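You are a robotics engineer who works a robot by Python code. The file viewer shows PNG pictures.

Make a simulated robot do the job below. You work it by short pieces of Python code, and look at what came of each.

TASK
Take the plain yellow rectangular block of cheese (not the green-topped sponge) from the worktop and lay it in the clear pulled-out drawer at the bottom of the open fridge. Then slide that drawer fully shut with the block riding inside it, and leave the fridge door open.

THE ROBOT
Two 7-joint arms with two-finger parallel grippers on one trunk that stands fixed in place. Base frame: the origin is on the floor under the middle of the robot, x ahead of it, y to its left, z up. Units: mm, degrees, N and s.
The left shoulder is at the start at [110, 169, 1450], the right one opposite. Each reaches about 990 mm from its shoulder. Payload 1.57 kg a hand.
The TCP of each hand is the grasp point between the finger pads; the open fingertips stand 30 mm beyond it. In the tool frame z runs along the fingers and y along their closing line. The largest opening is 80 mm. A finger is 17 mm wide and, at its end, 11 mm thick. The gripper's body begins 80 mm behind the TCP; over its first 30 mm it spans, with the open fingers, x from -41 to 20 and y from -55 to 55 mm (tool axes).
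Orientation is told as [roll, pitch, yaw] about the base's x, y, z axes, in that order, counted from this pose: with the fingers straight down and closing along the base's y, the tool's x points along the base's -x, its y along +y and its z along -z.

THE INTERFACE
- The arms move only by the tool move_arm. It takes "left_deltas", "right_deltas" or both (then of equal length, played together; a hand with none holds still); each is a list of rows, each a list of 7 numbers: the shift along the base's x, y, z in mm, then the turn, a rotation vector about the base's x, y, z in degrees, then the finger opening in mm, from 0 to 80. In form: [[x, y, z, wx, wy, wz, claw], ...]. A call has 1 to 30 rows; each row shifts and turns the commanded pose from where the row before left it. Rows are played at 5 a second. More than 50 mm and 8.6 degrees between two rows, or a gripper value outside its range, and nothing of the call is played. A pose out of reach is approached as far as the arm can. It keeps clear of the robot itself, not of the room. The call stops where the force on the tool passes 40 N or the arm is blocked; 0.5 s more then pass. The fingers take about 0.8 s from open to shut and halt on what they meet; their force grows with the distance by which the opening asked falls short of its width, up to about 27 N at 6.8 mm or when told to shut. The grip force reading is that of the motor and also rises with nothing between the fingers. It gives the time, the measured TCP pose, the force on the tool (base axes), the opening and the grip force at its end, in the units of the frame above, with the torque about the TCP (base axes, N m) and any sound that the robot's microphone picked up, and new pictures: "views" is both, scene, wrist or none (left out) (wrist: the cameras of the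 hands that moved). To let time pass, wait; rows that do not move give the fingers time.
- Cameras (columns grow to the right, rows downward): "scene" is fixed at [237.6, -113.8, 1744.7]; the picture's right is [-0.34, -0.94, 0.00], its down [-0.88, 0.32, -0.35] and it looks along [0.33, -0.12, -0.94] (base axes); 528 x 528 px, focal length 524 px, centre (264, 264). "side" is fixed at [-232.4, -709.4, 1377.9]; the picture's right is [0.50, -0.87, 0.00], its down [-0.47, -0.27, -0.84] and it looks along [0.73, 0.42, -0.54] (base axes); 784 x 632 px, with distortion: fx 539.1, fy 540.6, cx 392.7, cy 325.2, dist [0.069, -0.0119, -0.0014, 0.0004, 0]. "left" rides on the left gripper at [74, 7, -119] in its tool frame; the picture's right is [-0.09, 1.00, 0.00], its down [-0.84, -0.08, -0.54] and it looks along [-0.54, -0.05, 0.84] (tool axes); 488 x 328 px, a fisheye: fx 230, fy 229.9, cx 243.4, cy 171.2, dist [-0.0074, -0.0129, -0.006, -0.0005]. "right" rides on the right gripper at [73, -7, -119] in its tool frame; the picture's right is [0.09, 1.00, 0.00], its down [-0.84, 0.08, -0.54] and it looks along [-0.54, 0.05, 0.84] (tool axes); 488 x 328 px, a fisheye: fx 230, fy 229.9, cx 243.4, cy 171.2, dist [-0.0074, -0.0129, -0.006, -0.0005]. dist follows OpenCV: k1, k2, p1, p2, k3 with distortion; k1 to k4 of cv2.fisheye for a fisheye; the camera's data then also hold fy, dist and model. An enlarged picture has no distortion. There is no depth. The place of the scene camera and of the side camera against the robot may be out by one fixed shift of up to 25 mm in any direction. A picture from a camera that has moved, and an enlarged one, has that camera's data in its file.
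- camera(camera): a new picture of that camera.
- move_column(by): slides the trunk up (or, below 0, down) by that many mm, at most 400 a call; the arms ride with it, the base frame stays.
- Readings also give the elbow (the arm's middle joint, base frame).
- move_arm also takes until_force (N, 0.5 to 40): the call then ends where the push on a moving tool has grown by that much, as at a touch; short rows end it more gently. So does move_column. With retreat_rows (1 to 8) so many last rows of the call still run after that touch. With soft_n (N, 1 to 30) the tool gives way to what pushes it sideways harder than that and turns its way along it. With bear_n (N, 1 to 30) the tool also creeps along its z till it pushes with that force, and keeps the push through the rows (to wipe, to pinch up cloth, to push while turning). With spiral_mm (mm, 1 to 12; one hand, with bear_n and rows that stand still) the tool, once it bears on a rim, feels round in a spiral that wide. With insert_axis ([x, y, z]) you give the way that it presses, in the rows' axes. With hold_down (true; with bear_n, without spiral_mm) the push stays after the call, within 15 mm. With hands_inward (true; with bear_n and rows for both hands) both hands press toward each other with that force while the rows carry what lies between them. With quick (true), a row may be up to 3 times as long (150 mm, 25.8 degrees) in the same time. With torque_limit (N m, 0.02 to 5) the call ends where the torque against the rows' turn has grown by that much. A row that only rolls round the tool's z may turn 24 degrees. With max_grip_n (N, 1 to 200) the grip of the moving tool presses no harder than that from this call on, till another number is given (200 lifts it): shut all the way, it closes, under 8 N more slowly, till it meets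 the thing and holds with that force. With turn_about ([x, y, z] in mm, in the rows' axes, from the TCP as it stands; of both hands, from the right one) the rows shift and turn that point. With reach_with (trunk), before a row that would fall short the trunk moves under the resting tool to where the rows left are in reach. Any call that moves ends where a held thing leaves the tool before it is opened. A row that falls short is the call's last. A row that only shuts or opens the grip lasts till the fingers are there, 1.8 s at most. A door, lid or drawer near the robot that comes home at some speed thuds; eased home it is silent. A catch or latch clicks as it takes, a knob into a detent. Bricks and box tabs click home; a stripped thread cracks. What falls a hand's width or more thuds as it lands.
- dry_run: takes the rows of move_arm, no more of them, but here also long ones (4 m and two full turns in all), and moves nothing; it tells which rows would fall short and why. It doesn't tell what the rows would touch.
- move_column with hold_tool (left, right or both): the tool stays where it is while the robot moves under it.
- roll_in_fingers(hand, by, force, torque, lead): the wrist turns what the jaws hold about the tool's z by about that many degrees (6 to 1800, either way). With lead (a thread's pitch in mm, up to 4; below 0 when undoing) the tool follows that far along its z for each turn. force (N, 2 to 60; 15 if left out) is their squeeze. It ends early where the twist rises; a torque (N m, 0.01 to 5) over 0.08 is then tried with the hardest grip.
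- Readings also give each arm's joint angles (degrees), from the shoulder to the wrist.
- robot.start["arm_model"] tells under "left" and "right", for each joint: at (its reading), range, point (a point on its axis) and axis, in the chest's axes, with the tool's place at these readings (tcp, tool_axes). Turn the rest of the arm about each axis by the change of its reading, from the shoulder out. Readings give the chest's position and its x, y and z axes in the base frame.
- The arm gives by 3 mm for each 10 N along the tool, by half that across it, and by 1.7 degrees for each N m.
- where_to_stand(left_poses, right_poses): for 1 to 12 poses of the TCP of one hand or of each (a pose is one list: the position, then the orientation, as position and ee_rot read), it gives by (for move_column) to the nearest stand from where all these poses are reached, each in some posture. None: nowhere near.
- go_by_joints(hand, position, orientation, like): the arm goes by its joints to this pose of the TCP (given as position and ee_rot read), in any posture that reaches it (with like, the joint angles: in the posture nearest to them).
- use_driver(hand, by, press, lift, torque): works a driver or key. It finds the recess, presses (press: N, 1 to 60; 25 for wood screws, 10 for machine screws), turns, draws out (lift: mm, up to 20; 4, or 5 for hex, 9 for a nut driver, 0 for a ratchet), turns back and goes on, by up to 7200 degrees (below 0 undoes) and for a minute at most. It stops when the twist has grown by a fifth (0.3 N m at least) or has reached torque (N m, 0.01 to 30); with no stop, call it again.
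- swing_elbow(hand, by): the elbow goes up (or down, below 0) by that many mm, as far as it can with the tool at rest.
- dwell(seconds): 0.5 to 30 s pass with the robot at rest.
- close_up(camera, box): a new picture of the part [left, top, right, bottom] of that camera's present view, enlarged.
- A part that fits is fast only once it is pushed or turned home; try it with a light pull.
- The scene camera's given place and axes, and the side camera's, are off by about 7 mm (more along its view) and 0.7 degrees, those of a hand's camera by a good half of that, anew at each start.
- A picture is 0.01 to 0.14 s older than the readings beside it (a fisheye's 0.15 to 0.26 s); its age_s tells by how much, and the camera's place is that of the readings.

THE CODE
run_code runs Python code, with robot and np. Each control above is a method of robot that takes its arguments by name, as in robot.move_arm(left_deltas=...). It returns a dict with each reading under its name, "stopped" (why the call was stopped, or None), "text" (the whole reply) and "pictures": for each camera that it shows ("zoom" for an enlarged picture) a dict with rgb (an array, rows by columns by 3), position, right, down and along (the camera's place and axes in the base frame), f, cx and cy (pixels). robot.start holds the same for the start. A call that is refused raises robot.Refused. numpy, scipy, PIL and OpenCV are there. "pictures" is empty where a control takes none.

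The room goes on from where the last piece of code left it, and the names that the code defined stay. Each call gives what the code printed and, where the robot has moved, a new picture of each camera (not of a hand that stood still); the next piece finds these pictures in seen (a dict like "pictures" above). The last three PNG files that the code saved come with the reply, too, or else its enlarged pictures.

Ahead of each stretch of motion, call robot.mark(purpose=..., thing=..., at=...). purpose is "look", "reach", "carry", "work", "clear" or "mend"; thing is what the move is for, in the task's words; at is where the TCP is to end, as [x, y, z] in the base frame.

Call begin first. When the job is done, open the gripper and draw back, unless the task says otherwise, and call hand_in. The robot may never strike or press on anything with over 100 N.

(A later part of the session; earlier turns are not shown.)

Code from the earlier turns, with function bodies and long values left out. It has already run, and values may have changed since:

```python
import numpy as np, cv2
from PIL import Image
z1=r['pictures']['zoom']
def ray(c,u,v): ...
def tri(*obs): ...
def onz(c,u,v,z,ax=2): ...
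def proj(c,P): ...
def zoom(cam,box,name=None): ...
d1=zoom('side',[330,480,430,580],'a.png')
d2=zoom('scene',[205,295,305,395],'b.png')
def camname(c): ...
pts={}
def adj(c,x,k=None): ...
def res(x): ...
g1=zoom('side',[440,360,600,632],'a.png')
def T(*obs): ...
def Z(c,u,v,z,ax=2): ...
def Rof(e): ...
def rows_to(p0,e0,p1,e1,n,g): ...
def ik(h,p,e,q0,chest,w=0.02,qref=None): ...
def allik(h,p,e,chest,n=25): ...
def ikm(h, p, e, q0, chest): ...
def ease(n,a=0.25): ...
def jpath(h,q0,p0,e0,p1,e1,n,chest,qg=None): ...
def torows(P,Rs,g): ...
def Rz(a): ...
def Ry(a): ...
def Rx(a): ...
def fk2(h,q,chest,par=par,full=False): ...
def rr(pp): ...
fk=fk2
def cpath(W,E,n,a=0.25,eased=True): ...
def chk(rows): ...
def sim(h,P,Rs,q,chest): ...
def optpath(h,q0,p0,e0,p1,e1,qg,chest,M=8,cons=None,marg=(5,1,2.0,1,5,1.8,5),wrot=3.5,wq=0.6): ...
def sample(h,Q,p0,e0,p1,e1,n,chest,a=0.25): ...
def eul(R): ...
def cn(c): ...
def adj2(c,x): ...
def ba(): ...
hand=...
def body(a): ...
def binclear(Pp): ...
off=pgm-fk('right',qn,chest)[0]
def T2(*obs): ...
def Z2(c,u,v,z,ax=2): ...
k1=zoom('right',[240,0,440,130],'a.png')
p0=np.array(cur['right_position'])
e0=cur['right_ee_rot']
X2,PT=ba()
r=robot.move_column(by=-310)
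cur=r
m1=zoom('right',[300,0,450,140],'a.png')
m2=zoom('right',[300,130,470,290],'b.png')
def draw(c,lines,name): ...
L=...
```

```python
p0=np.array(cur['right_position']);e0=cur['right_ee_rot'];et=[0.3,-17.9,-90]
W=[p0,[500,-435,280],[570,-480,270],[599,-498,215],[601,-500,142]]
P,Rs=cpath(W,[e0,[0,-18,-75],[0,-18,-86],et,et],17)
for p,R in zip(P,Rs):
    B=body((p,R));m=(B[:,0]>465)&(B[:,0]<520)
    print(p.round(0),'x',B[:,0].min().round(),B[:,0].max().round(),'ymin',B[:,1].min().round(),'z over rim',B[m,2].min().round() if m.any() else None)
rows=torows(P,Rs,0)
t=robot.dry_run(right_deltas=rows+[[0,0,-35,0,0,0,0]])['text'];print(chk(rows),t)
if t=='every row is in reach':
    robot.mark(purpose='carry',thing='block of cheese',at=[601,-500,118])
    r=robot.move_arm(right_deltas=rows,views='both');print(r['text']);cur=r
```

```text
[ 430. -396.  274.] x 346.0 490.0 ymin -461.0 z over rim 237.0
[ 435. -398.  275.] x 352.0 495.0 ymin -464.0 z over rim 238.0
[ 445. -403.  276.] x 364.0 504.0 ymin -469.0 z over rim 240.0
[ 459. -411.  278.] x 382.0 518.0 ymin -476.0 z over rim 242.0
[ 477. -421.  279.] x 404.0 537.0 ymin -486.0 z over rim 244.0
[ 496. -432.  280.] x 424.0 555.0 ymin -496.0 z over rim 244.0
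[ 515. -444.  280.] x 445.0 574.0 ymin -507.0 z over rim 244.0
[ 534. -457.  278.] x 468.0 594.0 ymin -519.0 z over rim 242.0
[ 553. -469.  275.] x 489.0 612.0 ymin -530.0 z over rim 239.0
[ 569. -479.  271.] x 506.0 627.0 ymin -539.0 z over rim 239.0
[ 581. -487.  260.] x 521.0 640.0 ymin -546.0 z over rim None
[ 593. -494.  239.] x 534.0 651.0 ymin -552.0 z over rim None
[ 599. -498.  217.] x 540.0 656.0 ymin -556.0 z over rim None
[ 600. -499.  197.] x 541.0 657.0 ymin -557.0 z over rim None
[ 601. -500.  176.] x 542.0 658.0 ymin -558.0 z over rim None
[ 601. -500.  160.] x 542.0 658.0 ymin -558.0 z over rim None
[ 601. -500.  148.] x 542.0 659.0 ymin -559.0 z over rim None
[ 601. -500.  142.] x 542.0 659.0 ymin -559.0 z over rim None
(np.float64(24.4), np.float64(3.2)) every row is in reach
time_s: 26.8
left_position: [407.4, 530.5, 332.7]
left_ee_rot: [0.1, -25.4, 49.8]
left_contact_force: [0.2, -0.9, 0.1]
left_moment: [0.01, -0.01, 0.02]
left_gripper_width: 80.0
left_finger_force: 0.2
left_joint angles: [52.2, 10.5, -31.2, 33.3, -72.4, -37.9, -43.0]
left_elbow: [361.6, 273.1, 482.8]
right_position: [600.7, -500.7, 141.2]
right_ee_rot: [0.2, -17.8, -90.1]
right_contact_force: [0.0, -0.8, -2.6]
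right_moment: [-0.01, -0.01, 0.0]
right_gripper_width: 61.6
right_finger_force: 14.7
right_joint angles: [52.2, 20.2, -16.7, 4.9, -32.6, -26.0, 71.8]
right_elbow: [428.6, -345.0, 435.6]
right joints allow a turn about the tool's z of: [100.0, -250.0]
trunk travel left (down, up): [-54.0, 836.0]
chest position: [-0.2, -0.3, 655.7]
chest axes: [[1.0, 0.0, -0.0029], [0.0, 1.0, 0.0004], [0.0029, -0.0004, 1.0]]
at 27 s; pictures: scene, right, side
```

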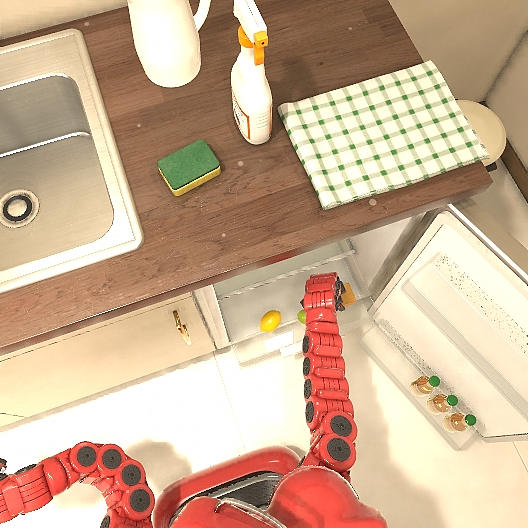

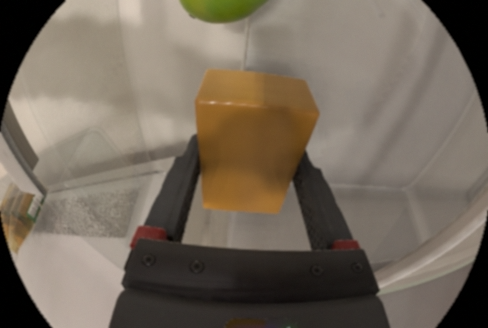

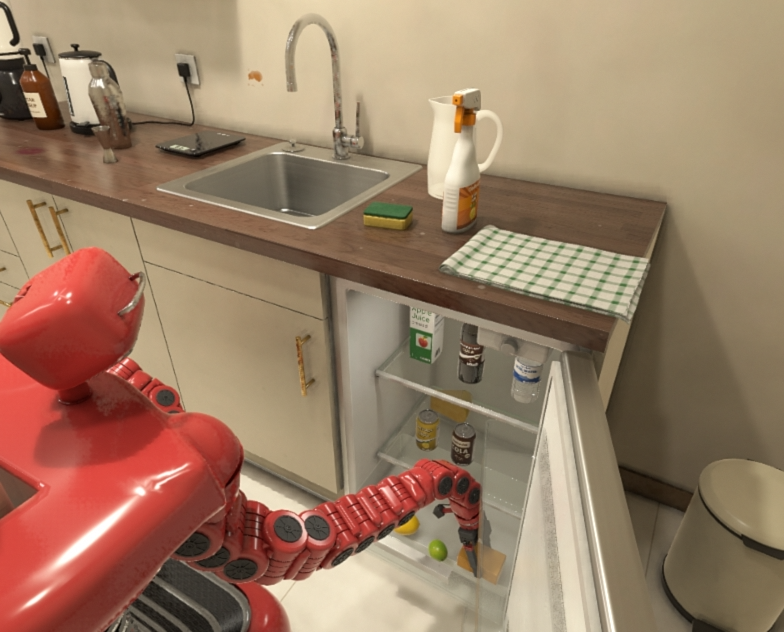

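```python
robot.mark(purpose='carry',thing='block of cheese',at=[601,-500,117])
rows=[[0,0,-5,0,0,0,0]]*2+[[0,0,-3,0,0,0,0]]*2+[[0,0,-2,0,0,0,0]]*10
r=robot.move_arm(right_deltas=rows,until_force=3,views='both');print(r['text']);cur=r
```

```text
time_s: 29.0
left_position: [407.4, 530.5, 332.6]
left_ee_rot: [0.1, -25.4, 49.8]
left_contact_force: [0.4, 0.3, -0.4]
left_moment: [-0.01, -0.02, 0.02]
left_gripper_width: 80.0
left_finger_force: 0.1
left_joint angles: [52.2, 10.4, -31.2, 33.3, -72.4, -37.9, -43.0]
left_elbow: [361.6, 273.1, 482.8]
right_position: [602.2, -500.1, 120.1]
right_ee_rot: [0.1, -17.8, -90.0]
right_contact_force: [-1.2, 0.1, -0.7]
right_moment: [0.0, 0.08, -0.03]
right_gripper_width: 61.6
right_finger_force: 14.1
right_joint angles: [47.5, 21.6, -13.3, 2.2, -29.0, -23.5, 74.8]
right_elbow: [435.3, -352.4, 437.1]
right joints allow a turn about the tool's z of: [100.0, -250.0]
trunk travel left (down, up): [-55.0, 835.0]
chest position: [-0.3, -0.2, 655.7]
chest axes: [[1.0, 0.0, -0.0027], [0.0, 1.0, 0.0003], [0.0027, -0.0003, 1.0]]
stopped in row 8 (right hand): the force on the tool changed by as much as was asked; the commanded pose now lies on the row's line, as far along as the tool got
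at 29 s; pictures: scene, right, side
```

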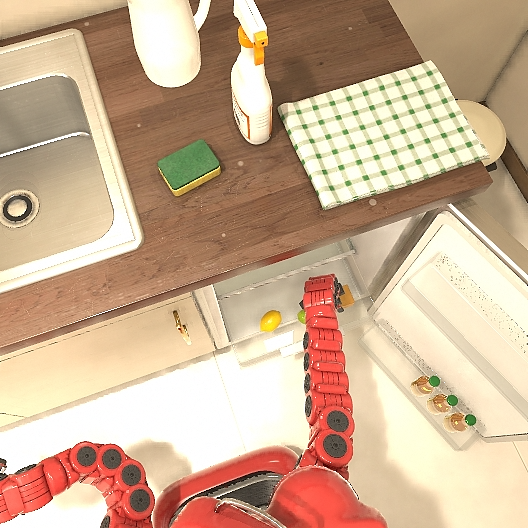

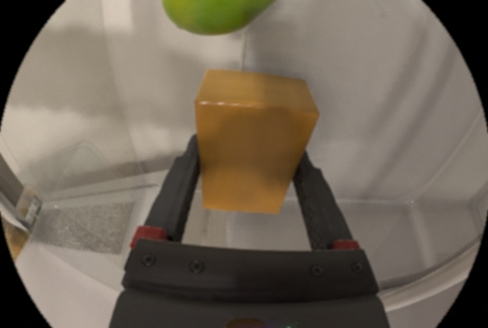

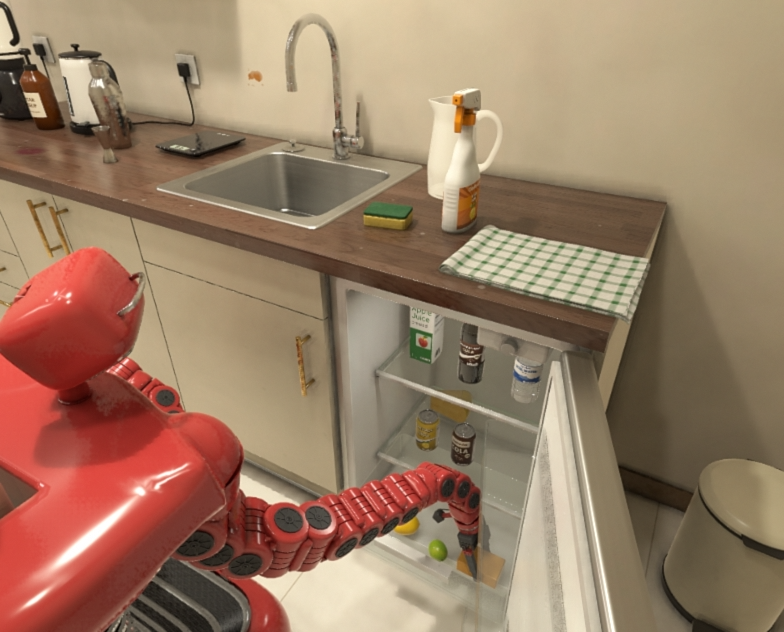

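```python
p0=np.array(cur['right_position']);e0=cur['right_ee_rot']
ps=np.array([442,-368,212.]);es=[0,-15,0]
W=[p0,p0+[0,6,55],[580,-470,245],[515,-415,270],[455,-378,255],ps]
E=[e0,e0,[0,-17,-68],[0,-16,-36],[0,-15,-8],es]
P,Rs=cpath(W,E,22,a=0.2)
g=[80 if p[2]<175 else 0 for p in P[1:]]
g=np.array(g,float);i0=int(np.argmax(g==0));g[i0:i0+4]=[64,48,32,16]
rows=torows(P,Rs,g)
for p,R,gg in zip(P[1:],Rs[1:],g):
    B=hand@R.T+p;m=(B[:,0]>468)&(B[:,0]<520)
    print(p.round(0),eul(R).round(0),gg,'z over rim',B[m,2].min().round() if m.any() else None)
push=[[55,0,0,0,-2,0,0]]*4
print(chk(rows),robot.dry_run(right_deltas=[[0,0,0,0,0,0,80]]+rows+push)['text'])
Q,Er=sim('right',P-off,Rs,np.array(cur['right_joint angles']),np.array(cur['chest position']));print(Er.max().round(),Q[-1].round(0));print(fk('right',Q[-1],np.array(cur['chest position']),full=True)[2].round(0))
```

```text
[ 602. -500.  125.] [  0. -18. -90.] 80.0 z over rim None
[ 602. -499.  134.] [  0. -18. -90.] 80.0 z over rim None
[ 602. -498.  147.] [  0. -18. -90.] 80.0 z over rim None
[ 602. -496.  164.] [  0. -18. -90.] 80.0 z over rim None
[ 602. -493.  181.] [  0. -18. -90.] 64.0 z over rim None
[ 599. -489.  200.] [  0. -18. -87.] 48.0 z over rim None
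[ 594. -483.  219.] [  0. -17. -81.] 32.0 z over rim None
[ 587. -477.  235.] [  0. -17. -74.] 16.0 z over rim 305.0
[ 580. -470.  245.] [  0. -17. -68.] 0.0 z over rim 316.0
[ 570. -460.  253.] [  0. -17. -62.] 0.0 z over rim 324.0
[ 557. -449.  260.] [ -0. -17. -55.] 0.0 z over rim 229.0
[ 543. -437.  265.] [  0. -16. -49.] 0.0 z over rim 234.0
[ 528. -424.  269.] [ -0. -16. -42.] 0.0 z over rim 238.0
[ 513. -414.  270.] [  0. -16. -35.] 0.0 z over rim 239.0
[ 497. -403.  269.] [ -0. -16. -28.] 0.0 z over rim 237.0
[ 479. -393.  265.] [  0. -15. -20.] 0.0 z over rim 234.0
[ 464. -384.  260.] [  0. -15. -13.] 0.0 z over rim 229.0
[ 454. -377.  254.] [  0. -15.  -7.] 0.0 z over rim 227.0
[ 448. -373.  242.] [ -0. -15.  -4.] 0.0 z over rim 330.0
[ 444. -370.  228.] [  0. -15.  -2.] 0.0 z over rim None
[ 442. -369.  218.] [  0. -15.  -0.] 0.0 z over rim None
[ 442. -368.  212.] [  0. -15.   0.] 0.0 z over rim None
(np.float64(20.5), np.float64(7.9)) every row is in reach
0.0 [ 41.   5. -36.  33. -70. -37. -78.]
[[ 106. -168.  742.]
 [ 106. -168.  657.]
 [ 109. -171.  600.]
 [ 116. -177.  543.]
 [ 126. -185.  487.]
 [ 157. -167.  442.]
 [ 195. -129.  424.]
 [ 251. -116.  417.]
 [ 306. -134.  422.]
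 [ 341. -176.  438.]
 [ 347. -229.  460.]
 [ 352. -280.  481.]
 [ 367. -334.  468.]
 [ 385. -367.  426.]
 [ 401. -367.  368.]
 [ 441. -367.  218.]]
at 29 s; pictures: scene, side
```

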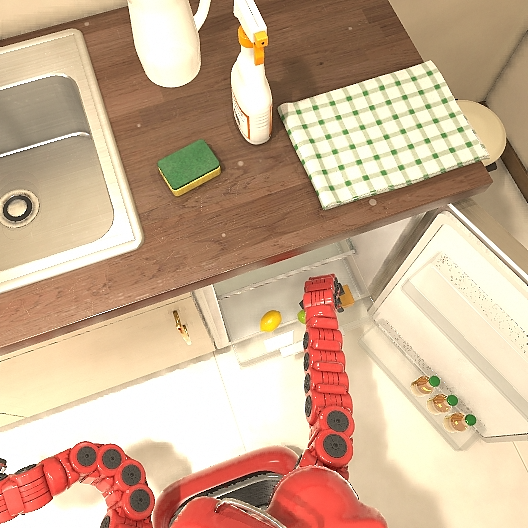

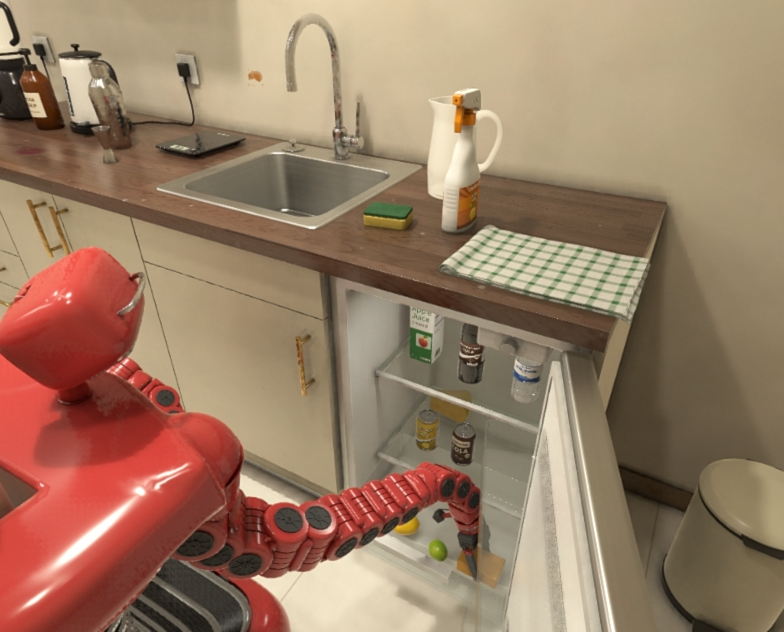

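```python
robot.mark(purpose='clear',thing='block of cheese',at=[float(x) for x in P[4]])
r=robot.move_arm(right_deltas=[[0,0,0,0,0,0,80]]+rows[:4]);print(r['stopped'],r['right_position'],r['right_gripper_width'],r['right_contact_force'])
if r['stopped'] is None and r['right_gripper_width']>75:
    robot.mark(purpose='reach',thing='clear drawer',at=[float(x) for x in ps])
    r=robot.move_arm(right_deltas=rows[4:],views='both');print(r['text'])
cur=r
```

```text
None [602.2, -496.1, 164.6] 79.9 [0.6, -0.5, 0.4]
time_s: 35.5
left_position: [407.4, 530.6, 332.4]
left_ee_rot: [0.1, -25.3, 49.8]
left_contact_force: [0.2, 0.5, 0.4]
left_moment: [0.03, 0.0, 0.01]
left_gripper_width: 80.0
left_finger_force: 0.0
left_joint angles: [52.2, 10.5, -31.2, 33.3, -72.5, -37.9, -43.0]
left_elbow: [359.6, 271.2, 479.5]
right_position: [441.7, -367.8, 211.9]
right_ee_rot: [0.2, -15.0, -0.3]
right_contact_force: [0.1, 0.0, -0.3]
right_moment: [-0.02, -0.01, 0.01]
right_gripper_width: 0.0
right_finger_force: 0.0
right_joint angles: [38.9, 4.4, -32.4, 33.7, -64.7, -38.3, -77.2]
right_elbow: [341.2, -178.1, 424.3]
right joints allow a turn about the tool's z of: [250.0, -90.0]
trunk travel left (down, up): [-55.0, 835.0]
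chest position: [-0.7, 0.2, 655.2]
chest axes: [[1.0, 0.0, -0.0021], [0.0, 1.0, -0.0003], [0.0021, 0.0003, 1.0]]
at 35 s; pictures: scene, right, side
```

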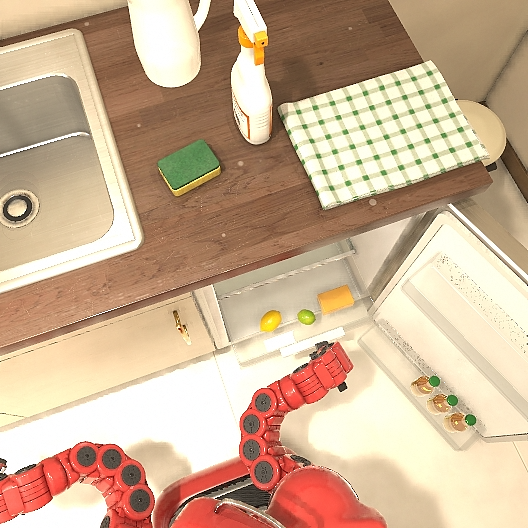

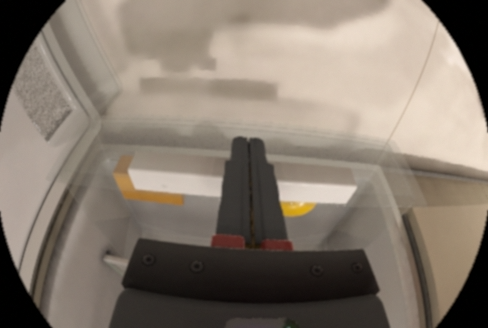

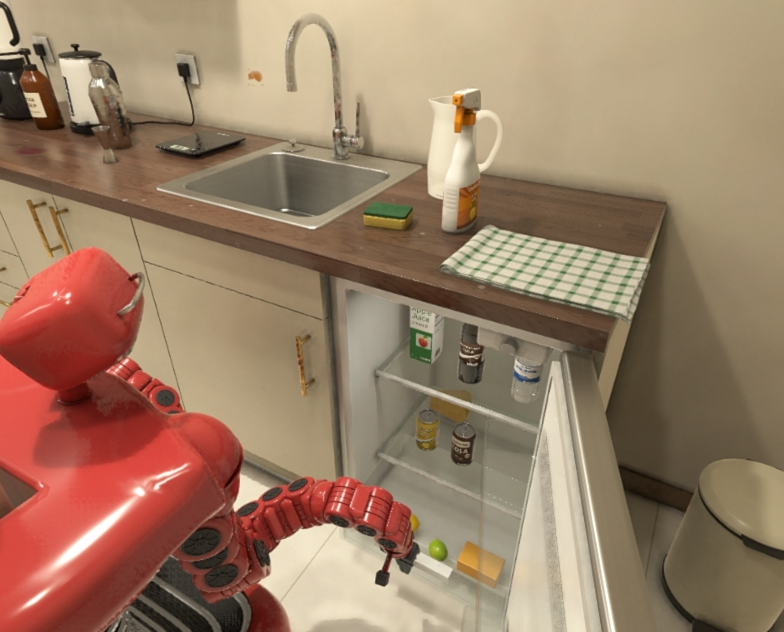

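```python
n1=zoom('right',[110,70,380,270],'a.png');n1['name']='right'
for k in ['hLb','hLf','hRb','hRf']: print(k,proj(adj2(n1,X2),PT[k]).round(0), proj(adj2(n1,X2),PT[k]-[0,0,16]).round(0))
n2=zoom('side',[360,490,520,620],'b.png')
```

```text
hLb [[400. 300.]] [[392. 278.]]
hLf [[416. 274.]] [[407. 252.]]
hRb [[ 62. 275.]] [[ 72. 253.]]
hRf [[ 53. 242.]] [[ 64. 221.]]
at 35 s; pictures: a.png, b.png
```

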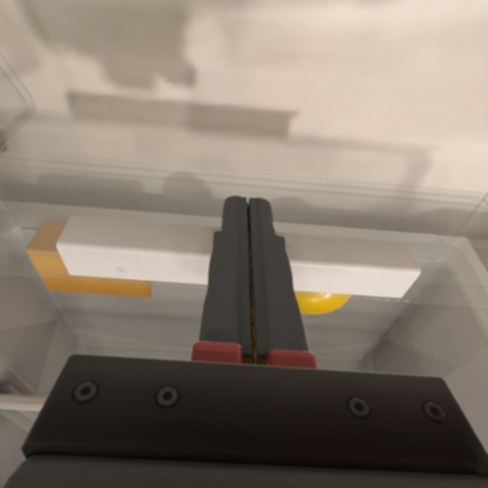

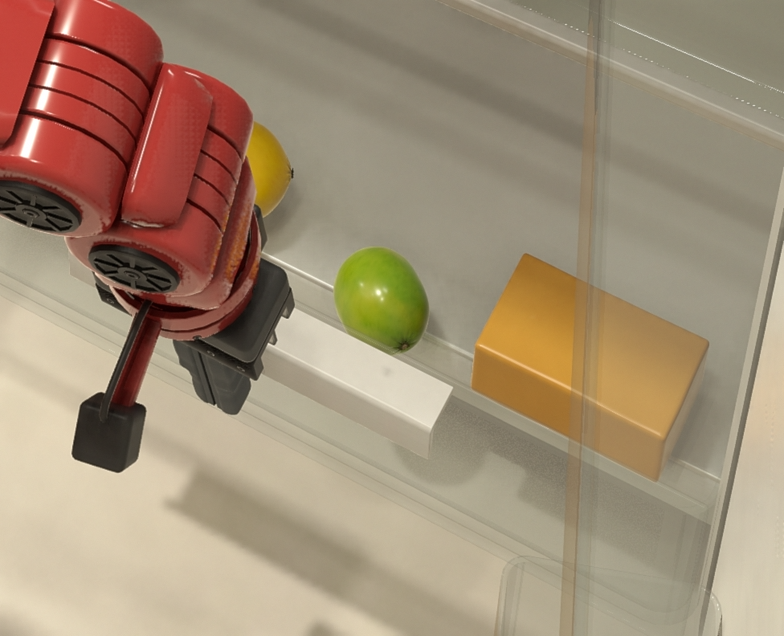

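```python
print('drawer rear L top',Z2(g1,108,180,-145,1),T2((g1,108,180),(k1,291,308)))
print('shelf rear L',Z2(g1,170,85,-140,1),T2((g1,170,85),(k1,353,376)))
print('shelf front',PT['shelfL'], Z2(z1,222,44,-142,1),Z2(z1,213,56,-142,1))
print('handle',T2((n1,421,270),(d1,355,377),(d2,409,326)),T2((n1,56,243),(n2,433,428)),T2((n1,70,216),(n2,429,456)))
print('cheese in drawer',[Z2(n2,*p,123) for p in [(526,254),(708,342),(664,435),(476,346)]])
```

```text
drawer rear L top [ 829.4 -145.   178.1] (array([ 789.5, -167.3,  229.1]), [4.1, 4.1])
shelf rear L [1016.9 -140.   195.7] (array([ 918.8, -180. ,  296.2]), [8.9, 8.9])
shelf front [ 705.9 -142.4  212.6] [ 713.7 -142.   208.9] [ 698.7 -142.   208.3]
handle (array([ 475.3, -267.6,  194.2]), [1.8, 0.3, 2.0]) (array([ 475.9, -467.4,  192.9]), [0.1, 0.1]) (array([ 474.6, -467.2,  172.4]), [0.3, 0.3])
cheese in drawer [array([ 632.9, -454.6,  123. ]), array([ 631.3, -556.8,  123. ]), array([ 571.3, -555.1,  123. ]), array([ 570.1, -453.2,  123. ])]
at 35 s; pictures: none, as the robot has not moved
```

```python
p0=np.array(cur['right_position']);Rc=Rof(cur['right_ee_rot']);tipT=np.array([-8.5,0,30.])
tip0=p0+Rc@tipT;print(tip0)
d=np.cumsum([0,6,5,4,3,4]+[22]*7+[8,4]+[2.5]*16)
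P=[];Rs=[]
for s in d:
    R=Ry(-8*np.clip((s-22)/154,0,1))@Rc;Rs.append(R);P.append(tip0+[s,0,-min(1.5,s/10)]-R@tipT)
P=np.array(P);rows=torows(P,Rs,0);print(len(rows),d[-1],P[-1])
t=robot.dry_run(right_deltas=rows)['text'];print(t)
if t=='every row is in reach':
    robot.mark(purpose='work',thing='clear drawer',at=[652,-368,208])
    r=robot.move_arm(right_deltas=rows,until_force=12,views='both');print(r['text']);cur=r
    print('tip',np.array(cur['right_position'])+Rof(cur['right_ee_rot'])@tipT)
```

```text
[ 457.6752229  -367.77892586  185.12236364]
30 228.0 [ 666.12874308 -367.8         207.91608057]
every row is in reach
time_s: 46.2
left_position: [407.4, 530.8, 332.5]
left_ee_rot: [0.1, -25.2, 49.9]
left_contact_force: [-0.3, -0.1, -0.7]
left_moment: [-0.02, 0.0, 0.02]
left_gripper_width: 80.0
left_finger_force: 0.0
left_joint angles: [52.3, 10.4, -31.3, 33.3, -72.3, -37.8, -42.9]
left_elbow: [363.8, 273.2, 478.6]
right_position: [650.8, -370.2, 208.2]
right_ee_rot: [0.2, -22.6, 0.2]
right_contact_force: [-3.6, 0.6, 0.2]
right_moment: [-0.01, 0.11, 0.03]
right_gripper_width: 0.0
right_finger_force: 0.2
right_joint angles: [57.6, 11.1, -28.5, 16.9, -34.3, -30.5, -35.5]
right_elbow: [395.5, -261.7, 418.3]
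right joints allow a turn about the tool's z of: [200.0, -150.0]
trunk travel left (down, up): [-56.0, 834.0]
chest position: [2.7, 0.3, 656.0]
chest axes: [[1.0, 0.0003, -0.0024], [-0.0003, 1.0, -0.0001], [0.0024, 0.0001, 1.0]]
heard: thud
stopped in row 27 (right hand): the force on the tool changed by as much as was asked; the commanded pose now lies on the row's line, as far along as the tool got
tip [ 670.1755927  -370.02764597  183.77037246]
at 46 s; pictures: scene, right, side
```

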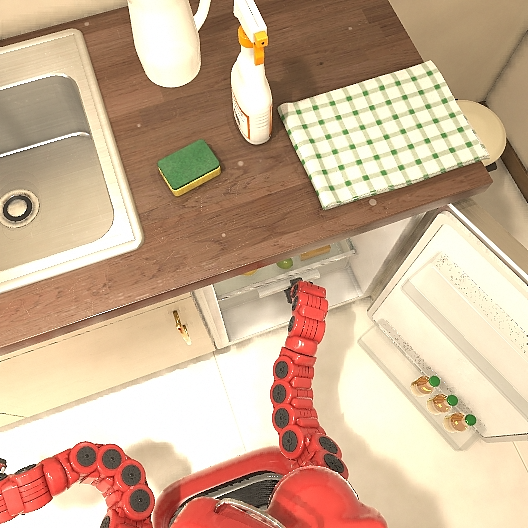

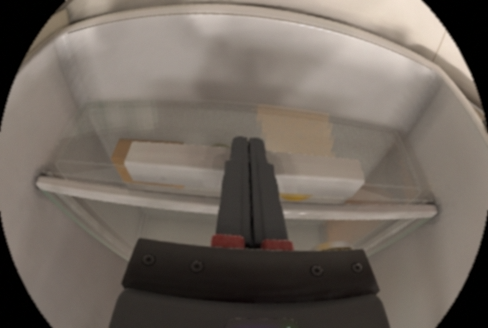

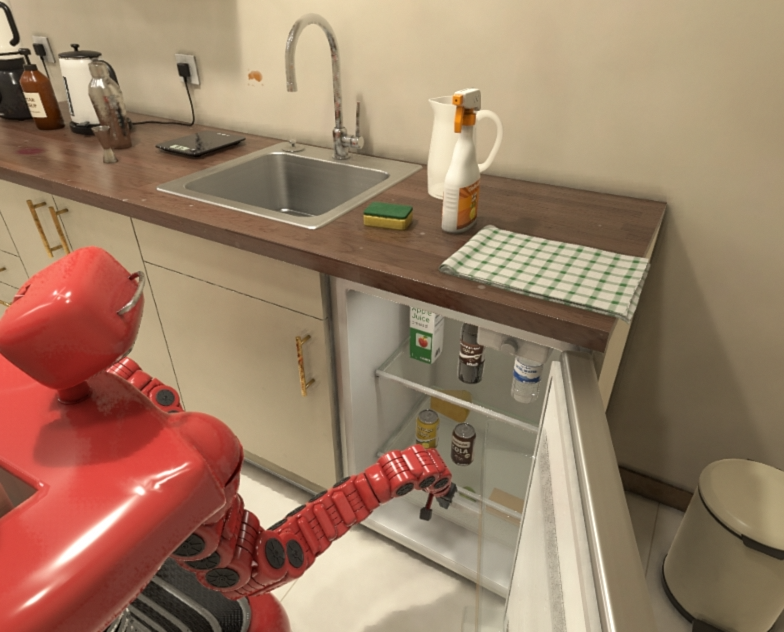

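```python
o1=zoom('right',[20,80,250,260],'a.png');o1['name']='right'
o2=zoom('scene',[205,225,385,345],'b.png')
o3=zoom('side',[360,420,540,600],'c.png')
```

```text
at 46 s; pictures: a.png, b.png, c.png
```

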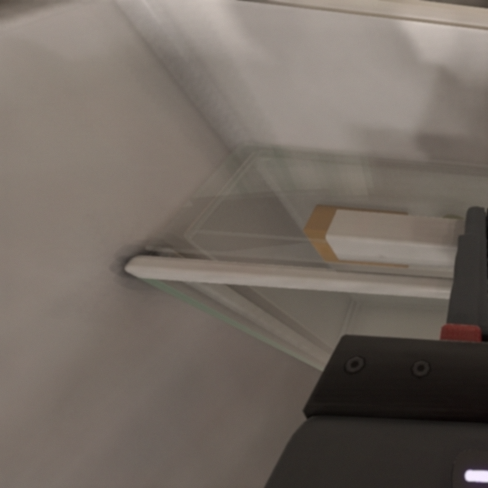

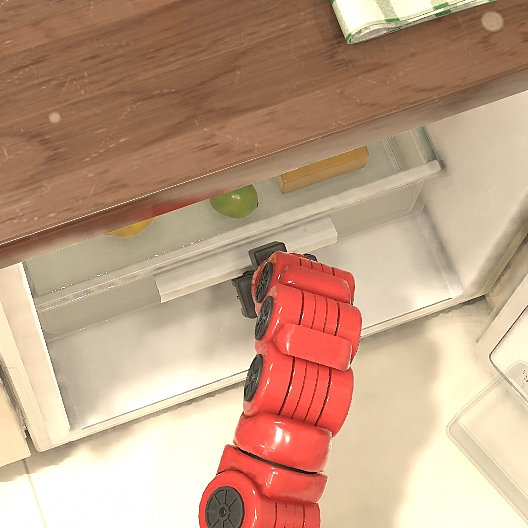

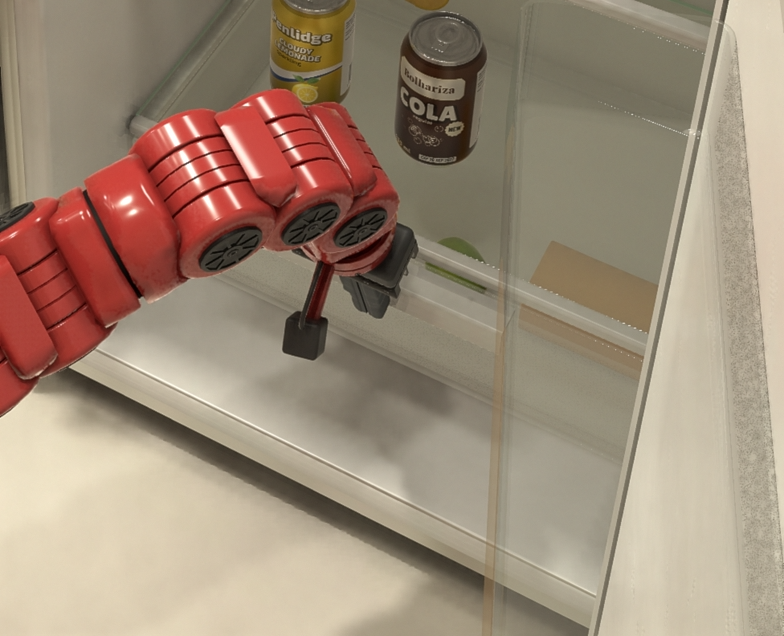

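```python
print('handle R front top',T2((o1,327,236),(o2,337,240),(o3,501,331)))
print('handle L front',Z2(o2,160,299,193),'back',Z2(o2,155,275,197))
print('shelf R end',T2((o1,127,264),(o2,441,166)))
print('cheese front top',Z2(o2,279,175,123),Z2(o2,367,146,123),Z2(o3,552,241,123))
print('lime',Z2(o2,235,197,105))
o4=zoom('right',[10,140,110,220],'a.png');o4['name']='right'
o5=zoom('scene',[320,230,370,280],'b.png')
o6=zoom('side',[365,425,425,485],'c.png')
```

```text
handle R front top (array([ 671.4, -466. ,  198.7]), [3.2, 3.1, 2.5])
handle L front [ 673.1 -268.4  193. ] back [ 698.5 -272.1  197. ]
shelf R end (array([ 704.8, -599.2,  211.5]), [1.0, 1.0])
cheese front top [ 783.7 -451.3  123. ] [ 782.3 -558.4  123. ] [ 832.3 -455.7  123. ]
lime [ 781.9 -398.3  105. ]
at 46 s; pictures: a.png, b.png, c.png
```

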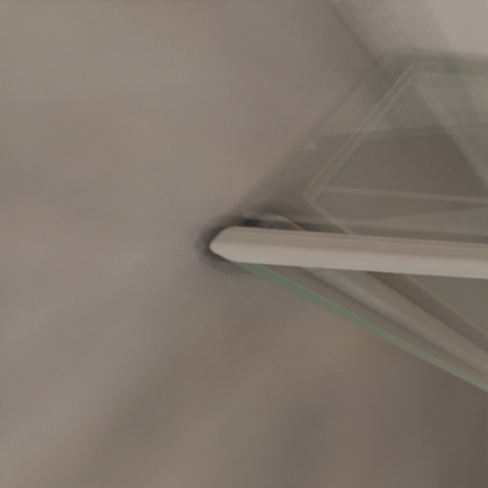

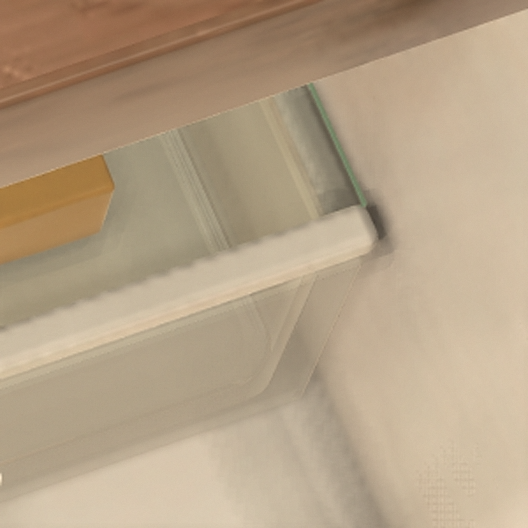

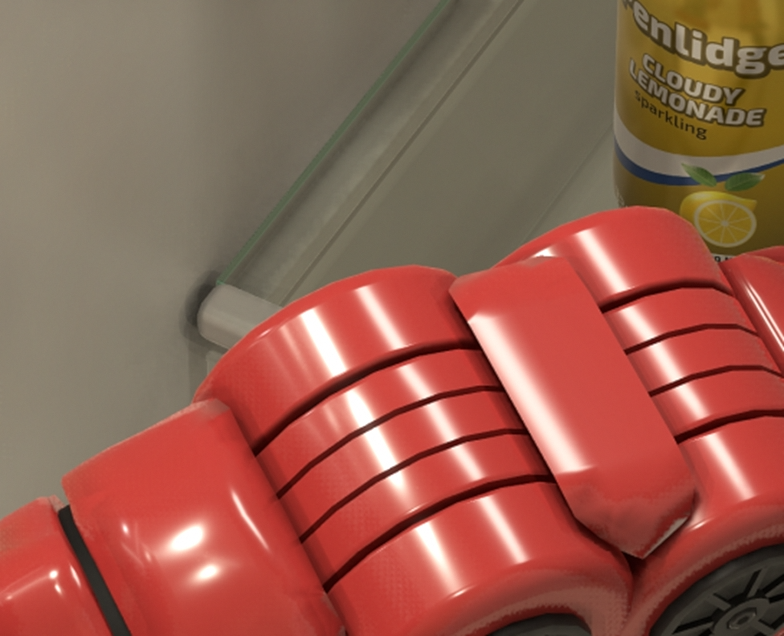

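```python
p0=np.array(cur['right_position']);pe=[500,-365,262]
P,Rs=cpath([p0,p0+[-40,0,6],pe],[cur['right_ee_rot'],[0,-22,0],[0,-19,0]],9,a=0.3)
rows=torows(P,Rs,[0,0,20,40,60,80,80,80,80])
t=robot.dry_run(right_deltas=rows)['text'];print(chk(rows),t)
if t=='every row is in reach':
    robot.mark(purpose='clear',thing='clear drawer',at=pe)
    r=robot.move_arm(right_deltas=rows,views='both');print(r['text']);cur=r
    q1_=zoom('scene',[205,225,385,345],'a.png')
    q2_=zoom('side',[360,400,540,580],'b.png')
    q3_=zoom('right',[110,90,390,280],'c.png');q3_['name']='right'
```

```text
(np.float64(23.2), np.float64(0.6)) every row is in reach
time_s: 48.6
left_position: [406.8, 531.6, 333.1]
left_ee_rot: [0.1, -25.2, 49.9]
left_contact_force: [0.4, 0.1, -0.5]
left_moment: [-0.04, -0.03, 0.0]
left_gripper_width: 80.0
left_finger_force: 0.1
left_joint angles: [52.3, 10.4, -31.3, 33.3, -72.4, -37.8, -42.9]
left_elbow: [363.8, 273.2, 478.6]
right_position: [501.6, -362.0, 263.8]
right_ee_rot: [0.1, -19.5, -0.2]
right_contact_force: [0.3, 0.3, -0.1]
right_moment: [-0.01, -0.01, -0.03]
right_gripper_width: 80.1
right_finger_force: 0.1
right_joint angles: [36.1, 7.3, -31.0, 32.7, -61.6, -39.7, -68.5]
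right_elbow: [363.7, -186.0, 444.1]
right joints allow a turn about the tool's z of: [240.0, -100.0]
trunk travel left (down, up): [-56.0, 834.0]
chest position: [2.5, 0.5, 655.5]
chest axes: [[1.0, 0.0, -0.0022], [0.0, 1.0, -0.0003], [0.0022, 0.0003, 1.0]]
at 49 s; pictures: scene, right, side, a.png, b.png, c.png
```

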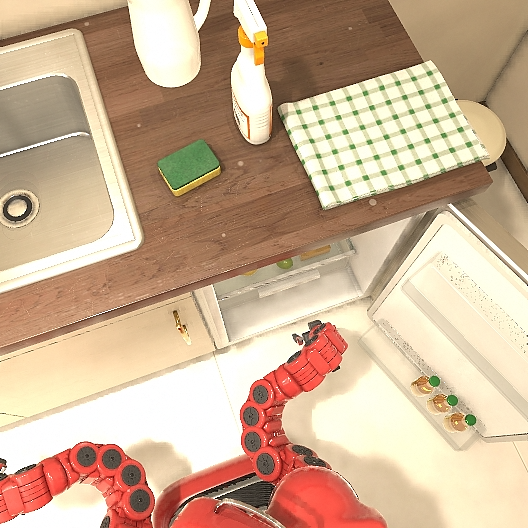

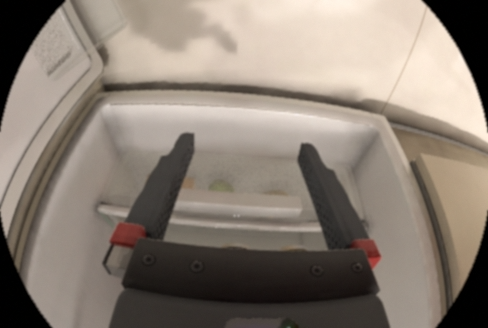

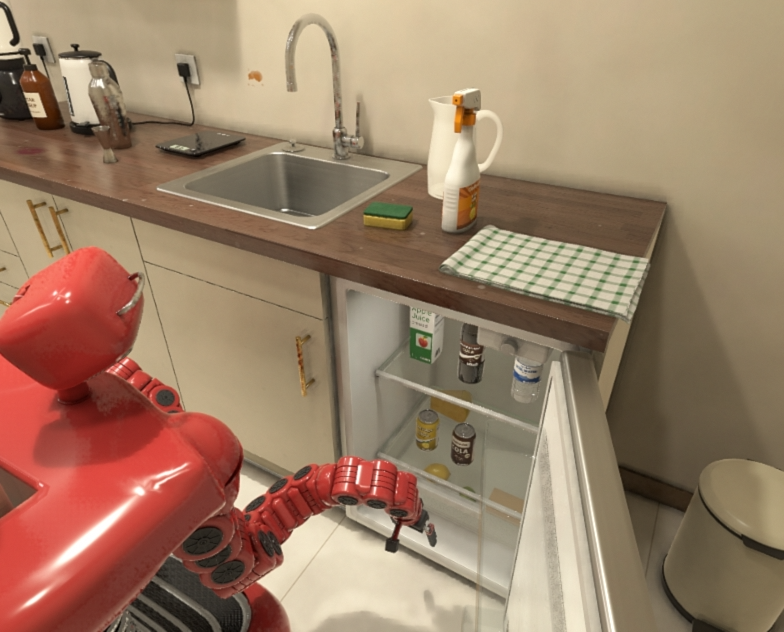

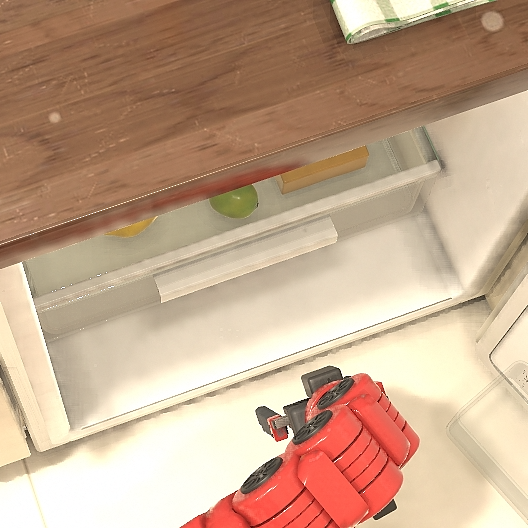

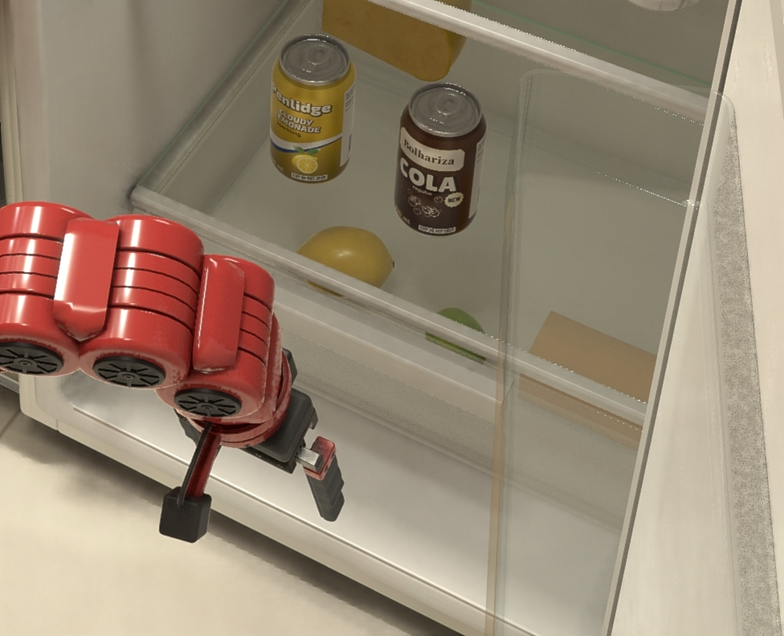

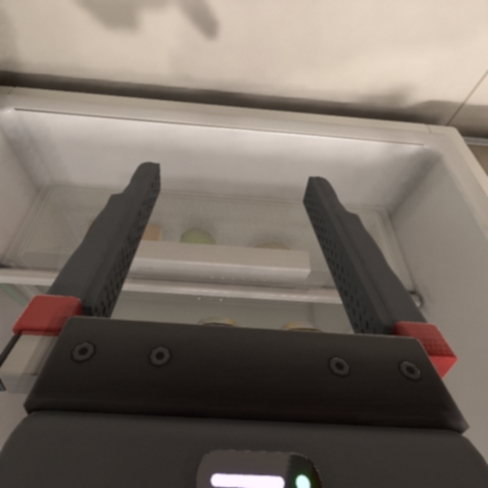

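Request:
hand_in()

```text
Handed in.
```

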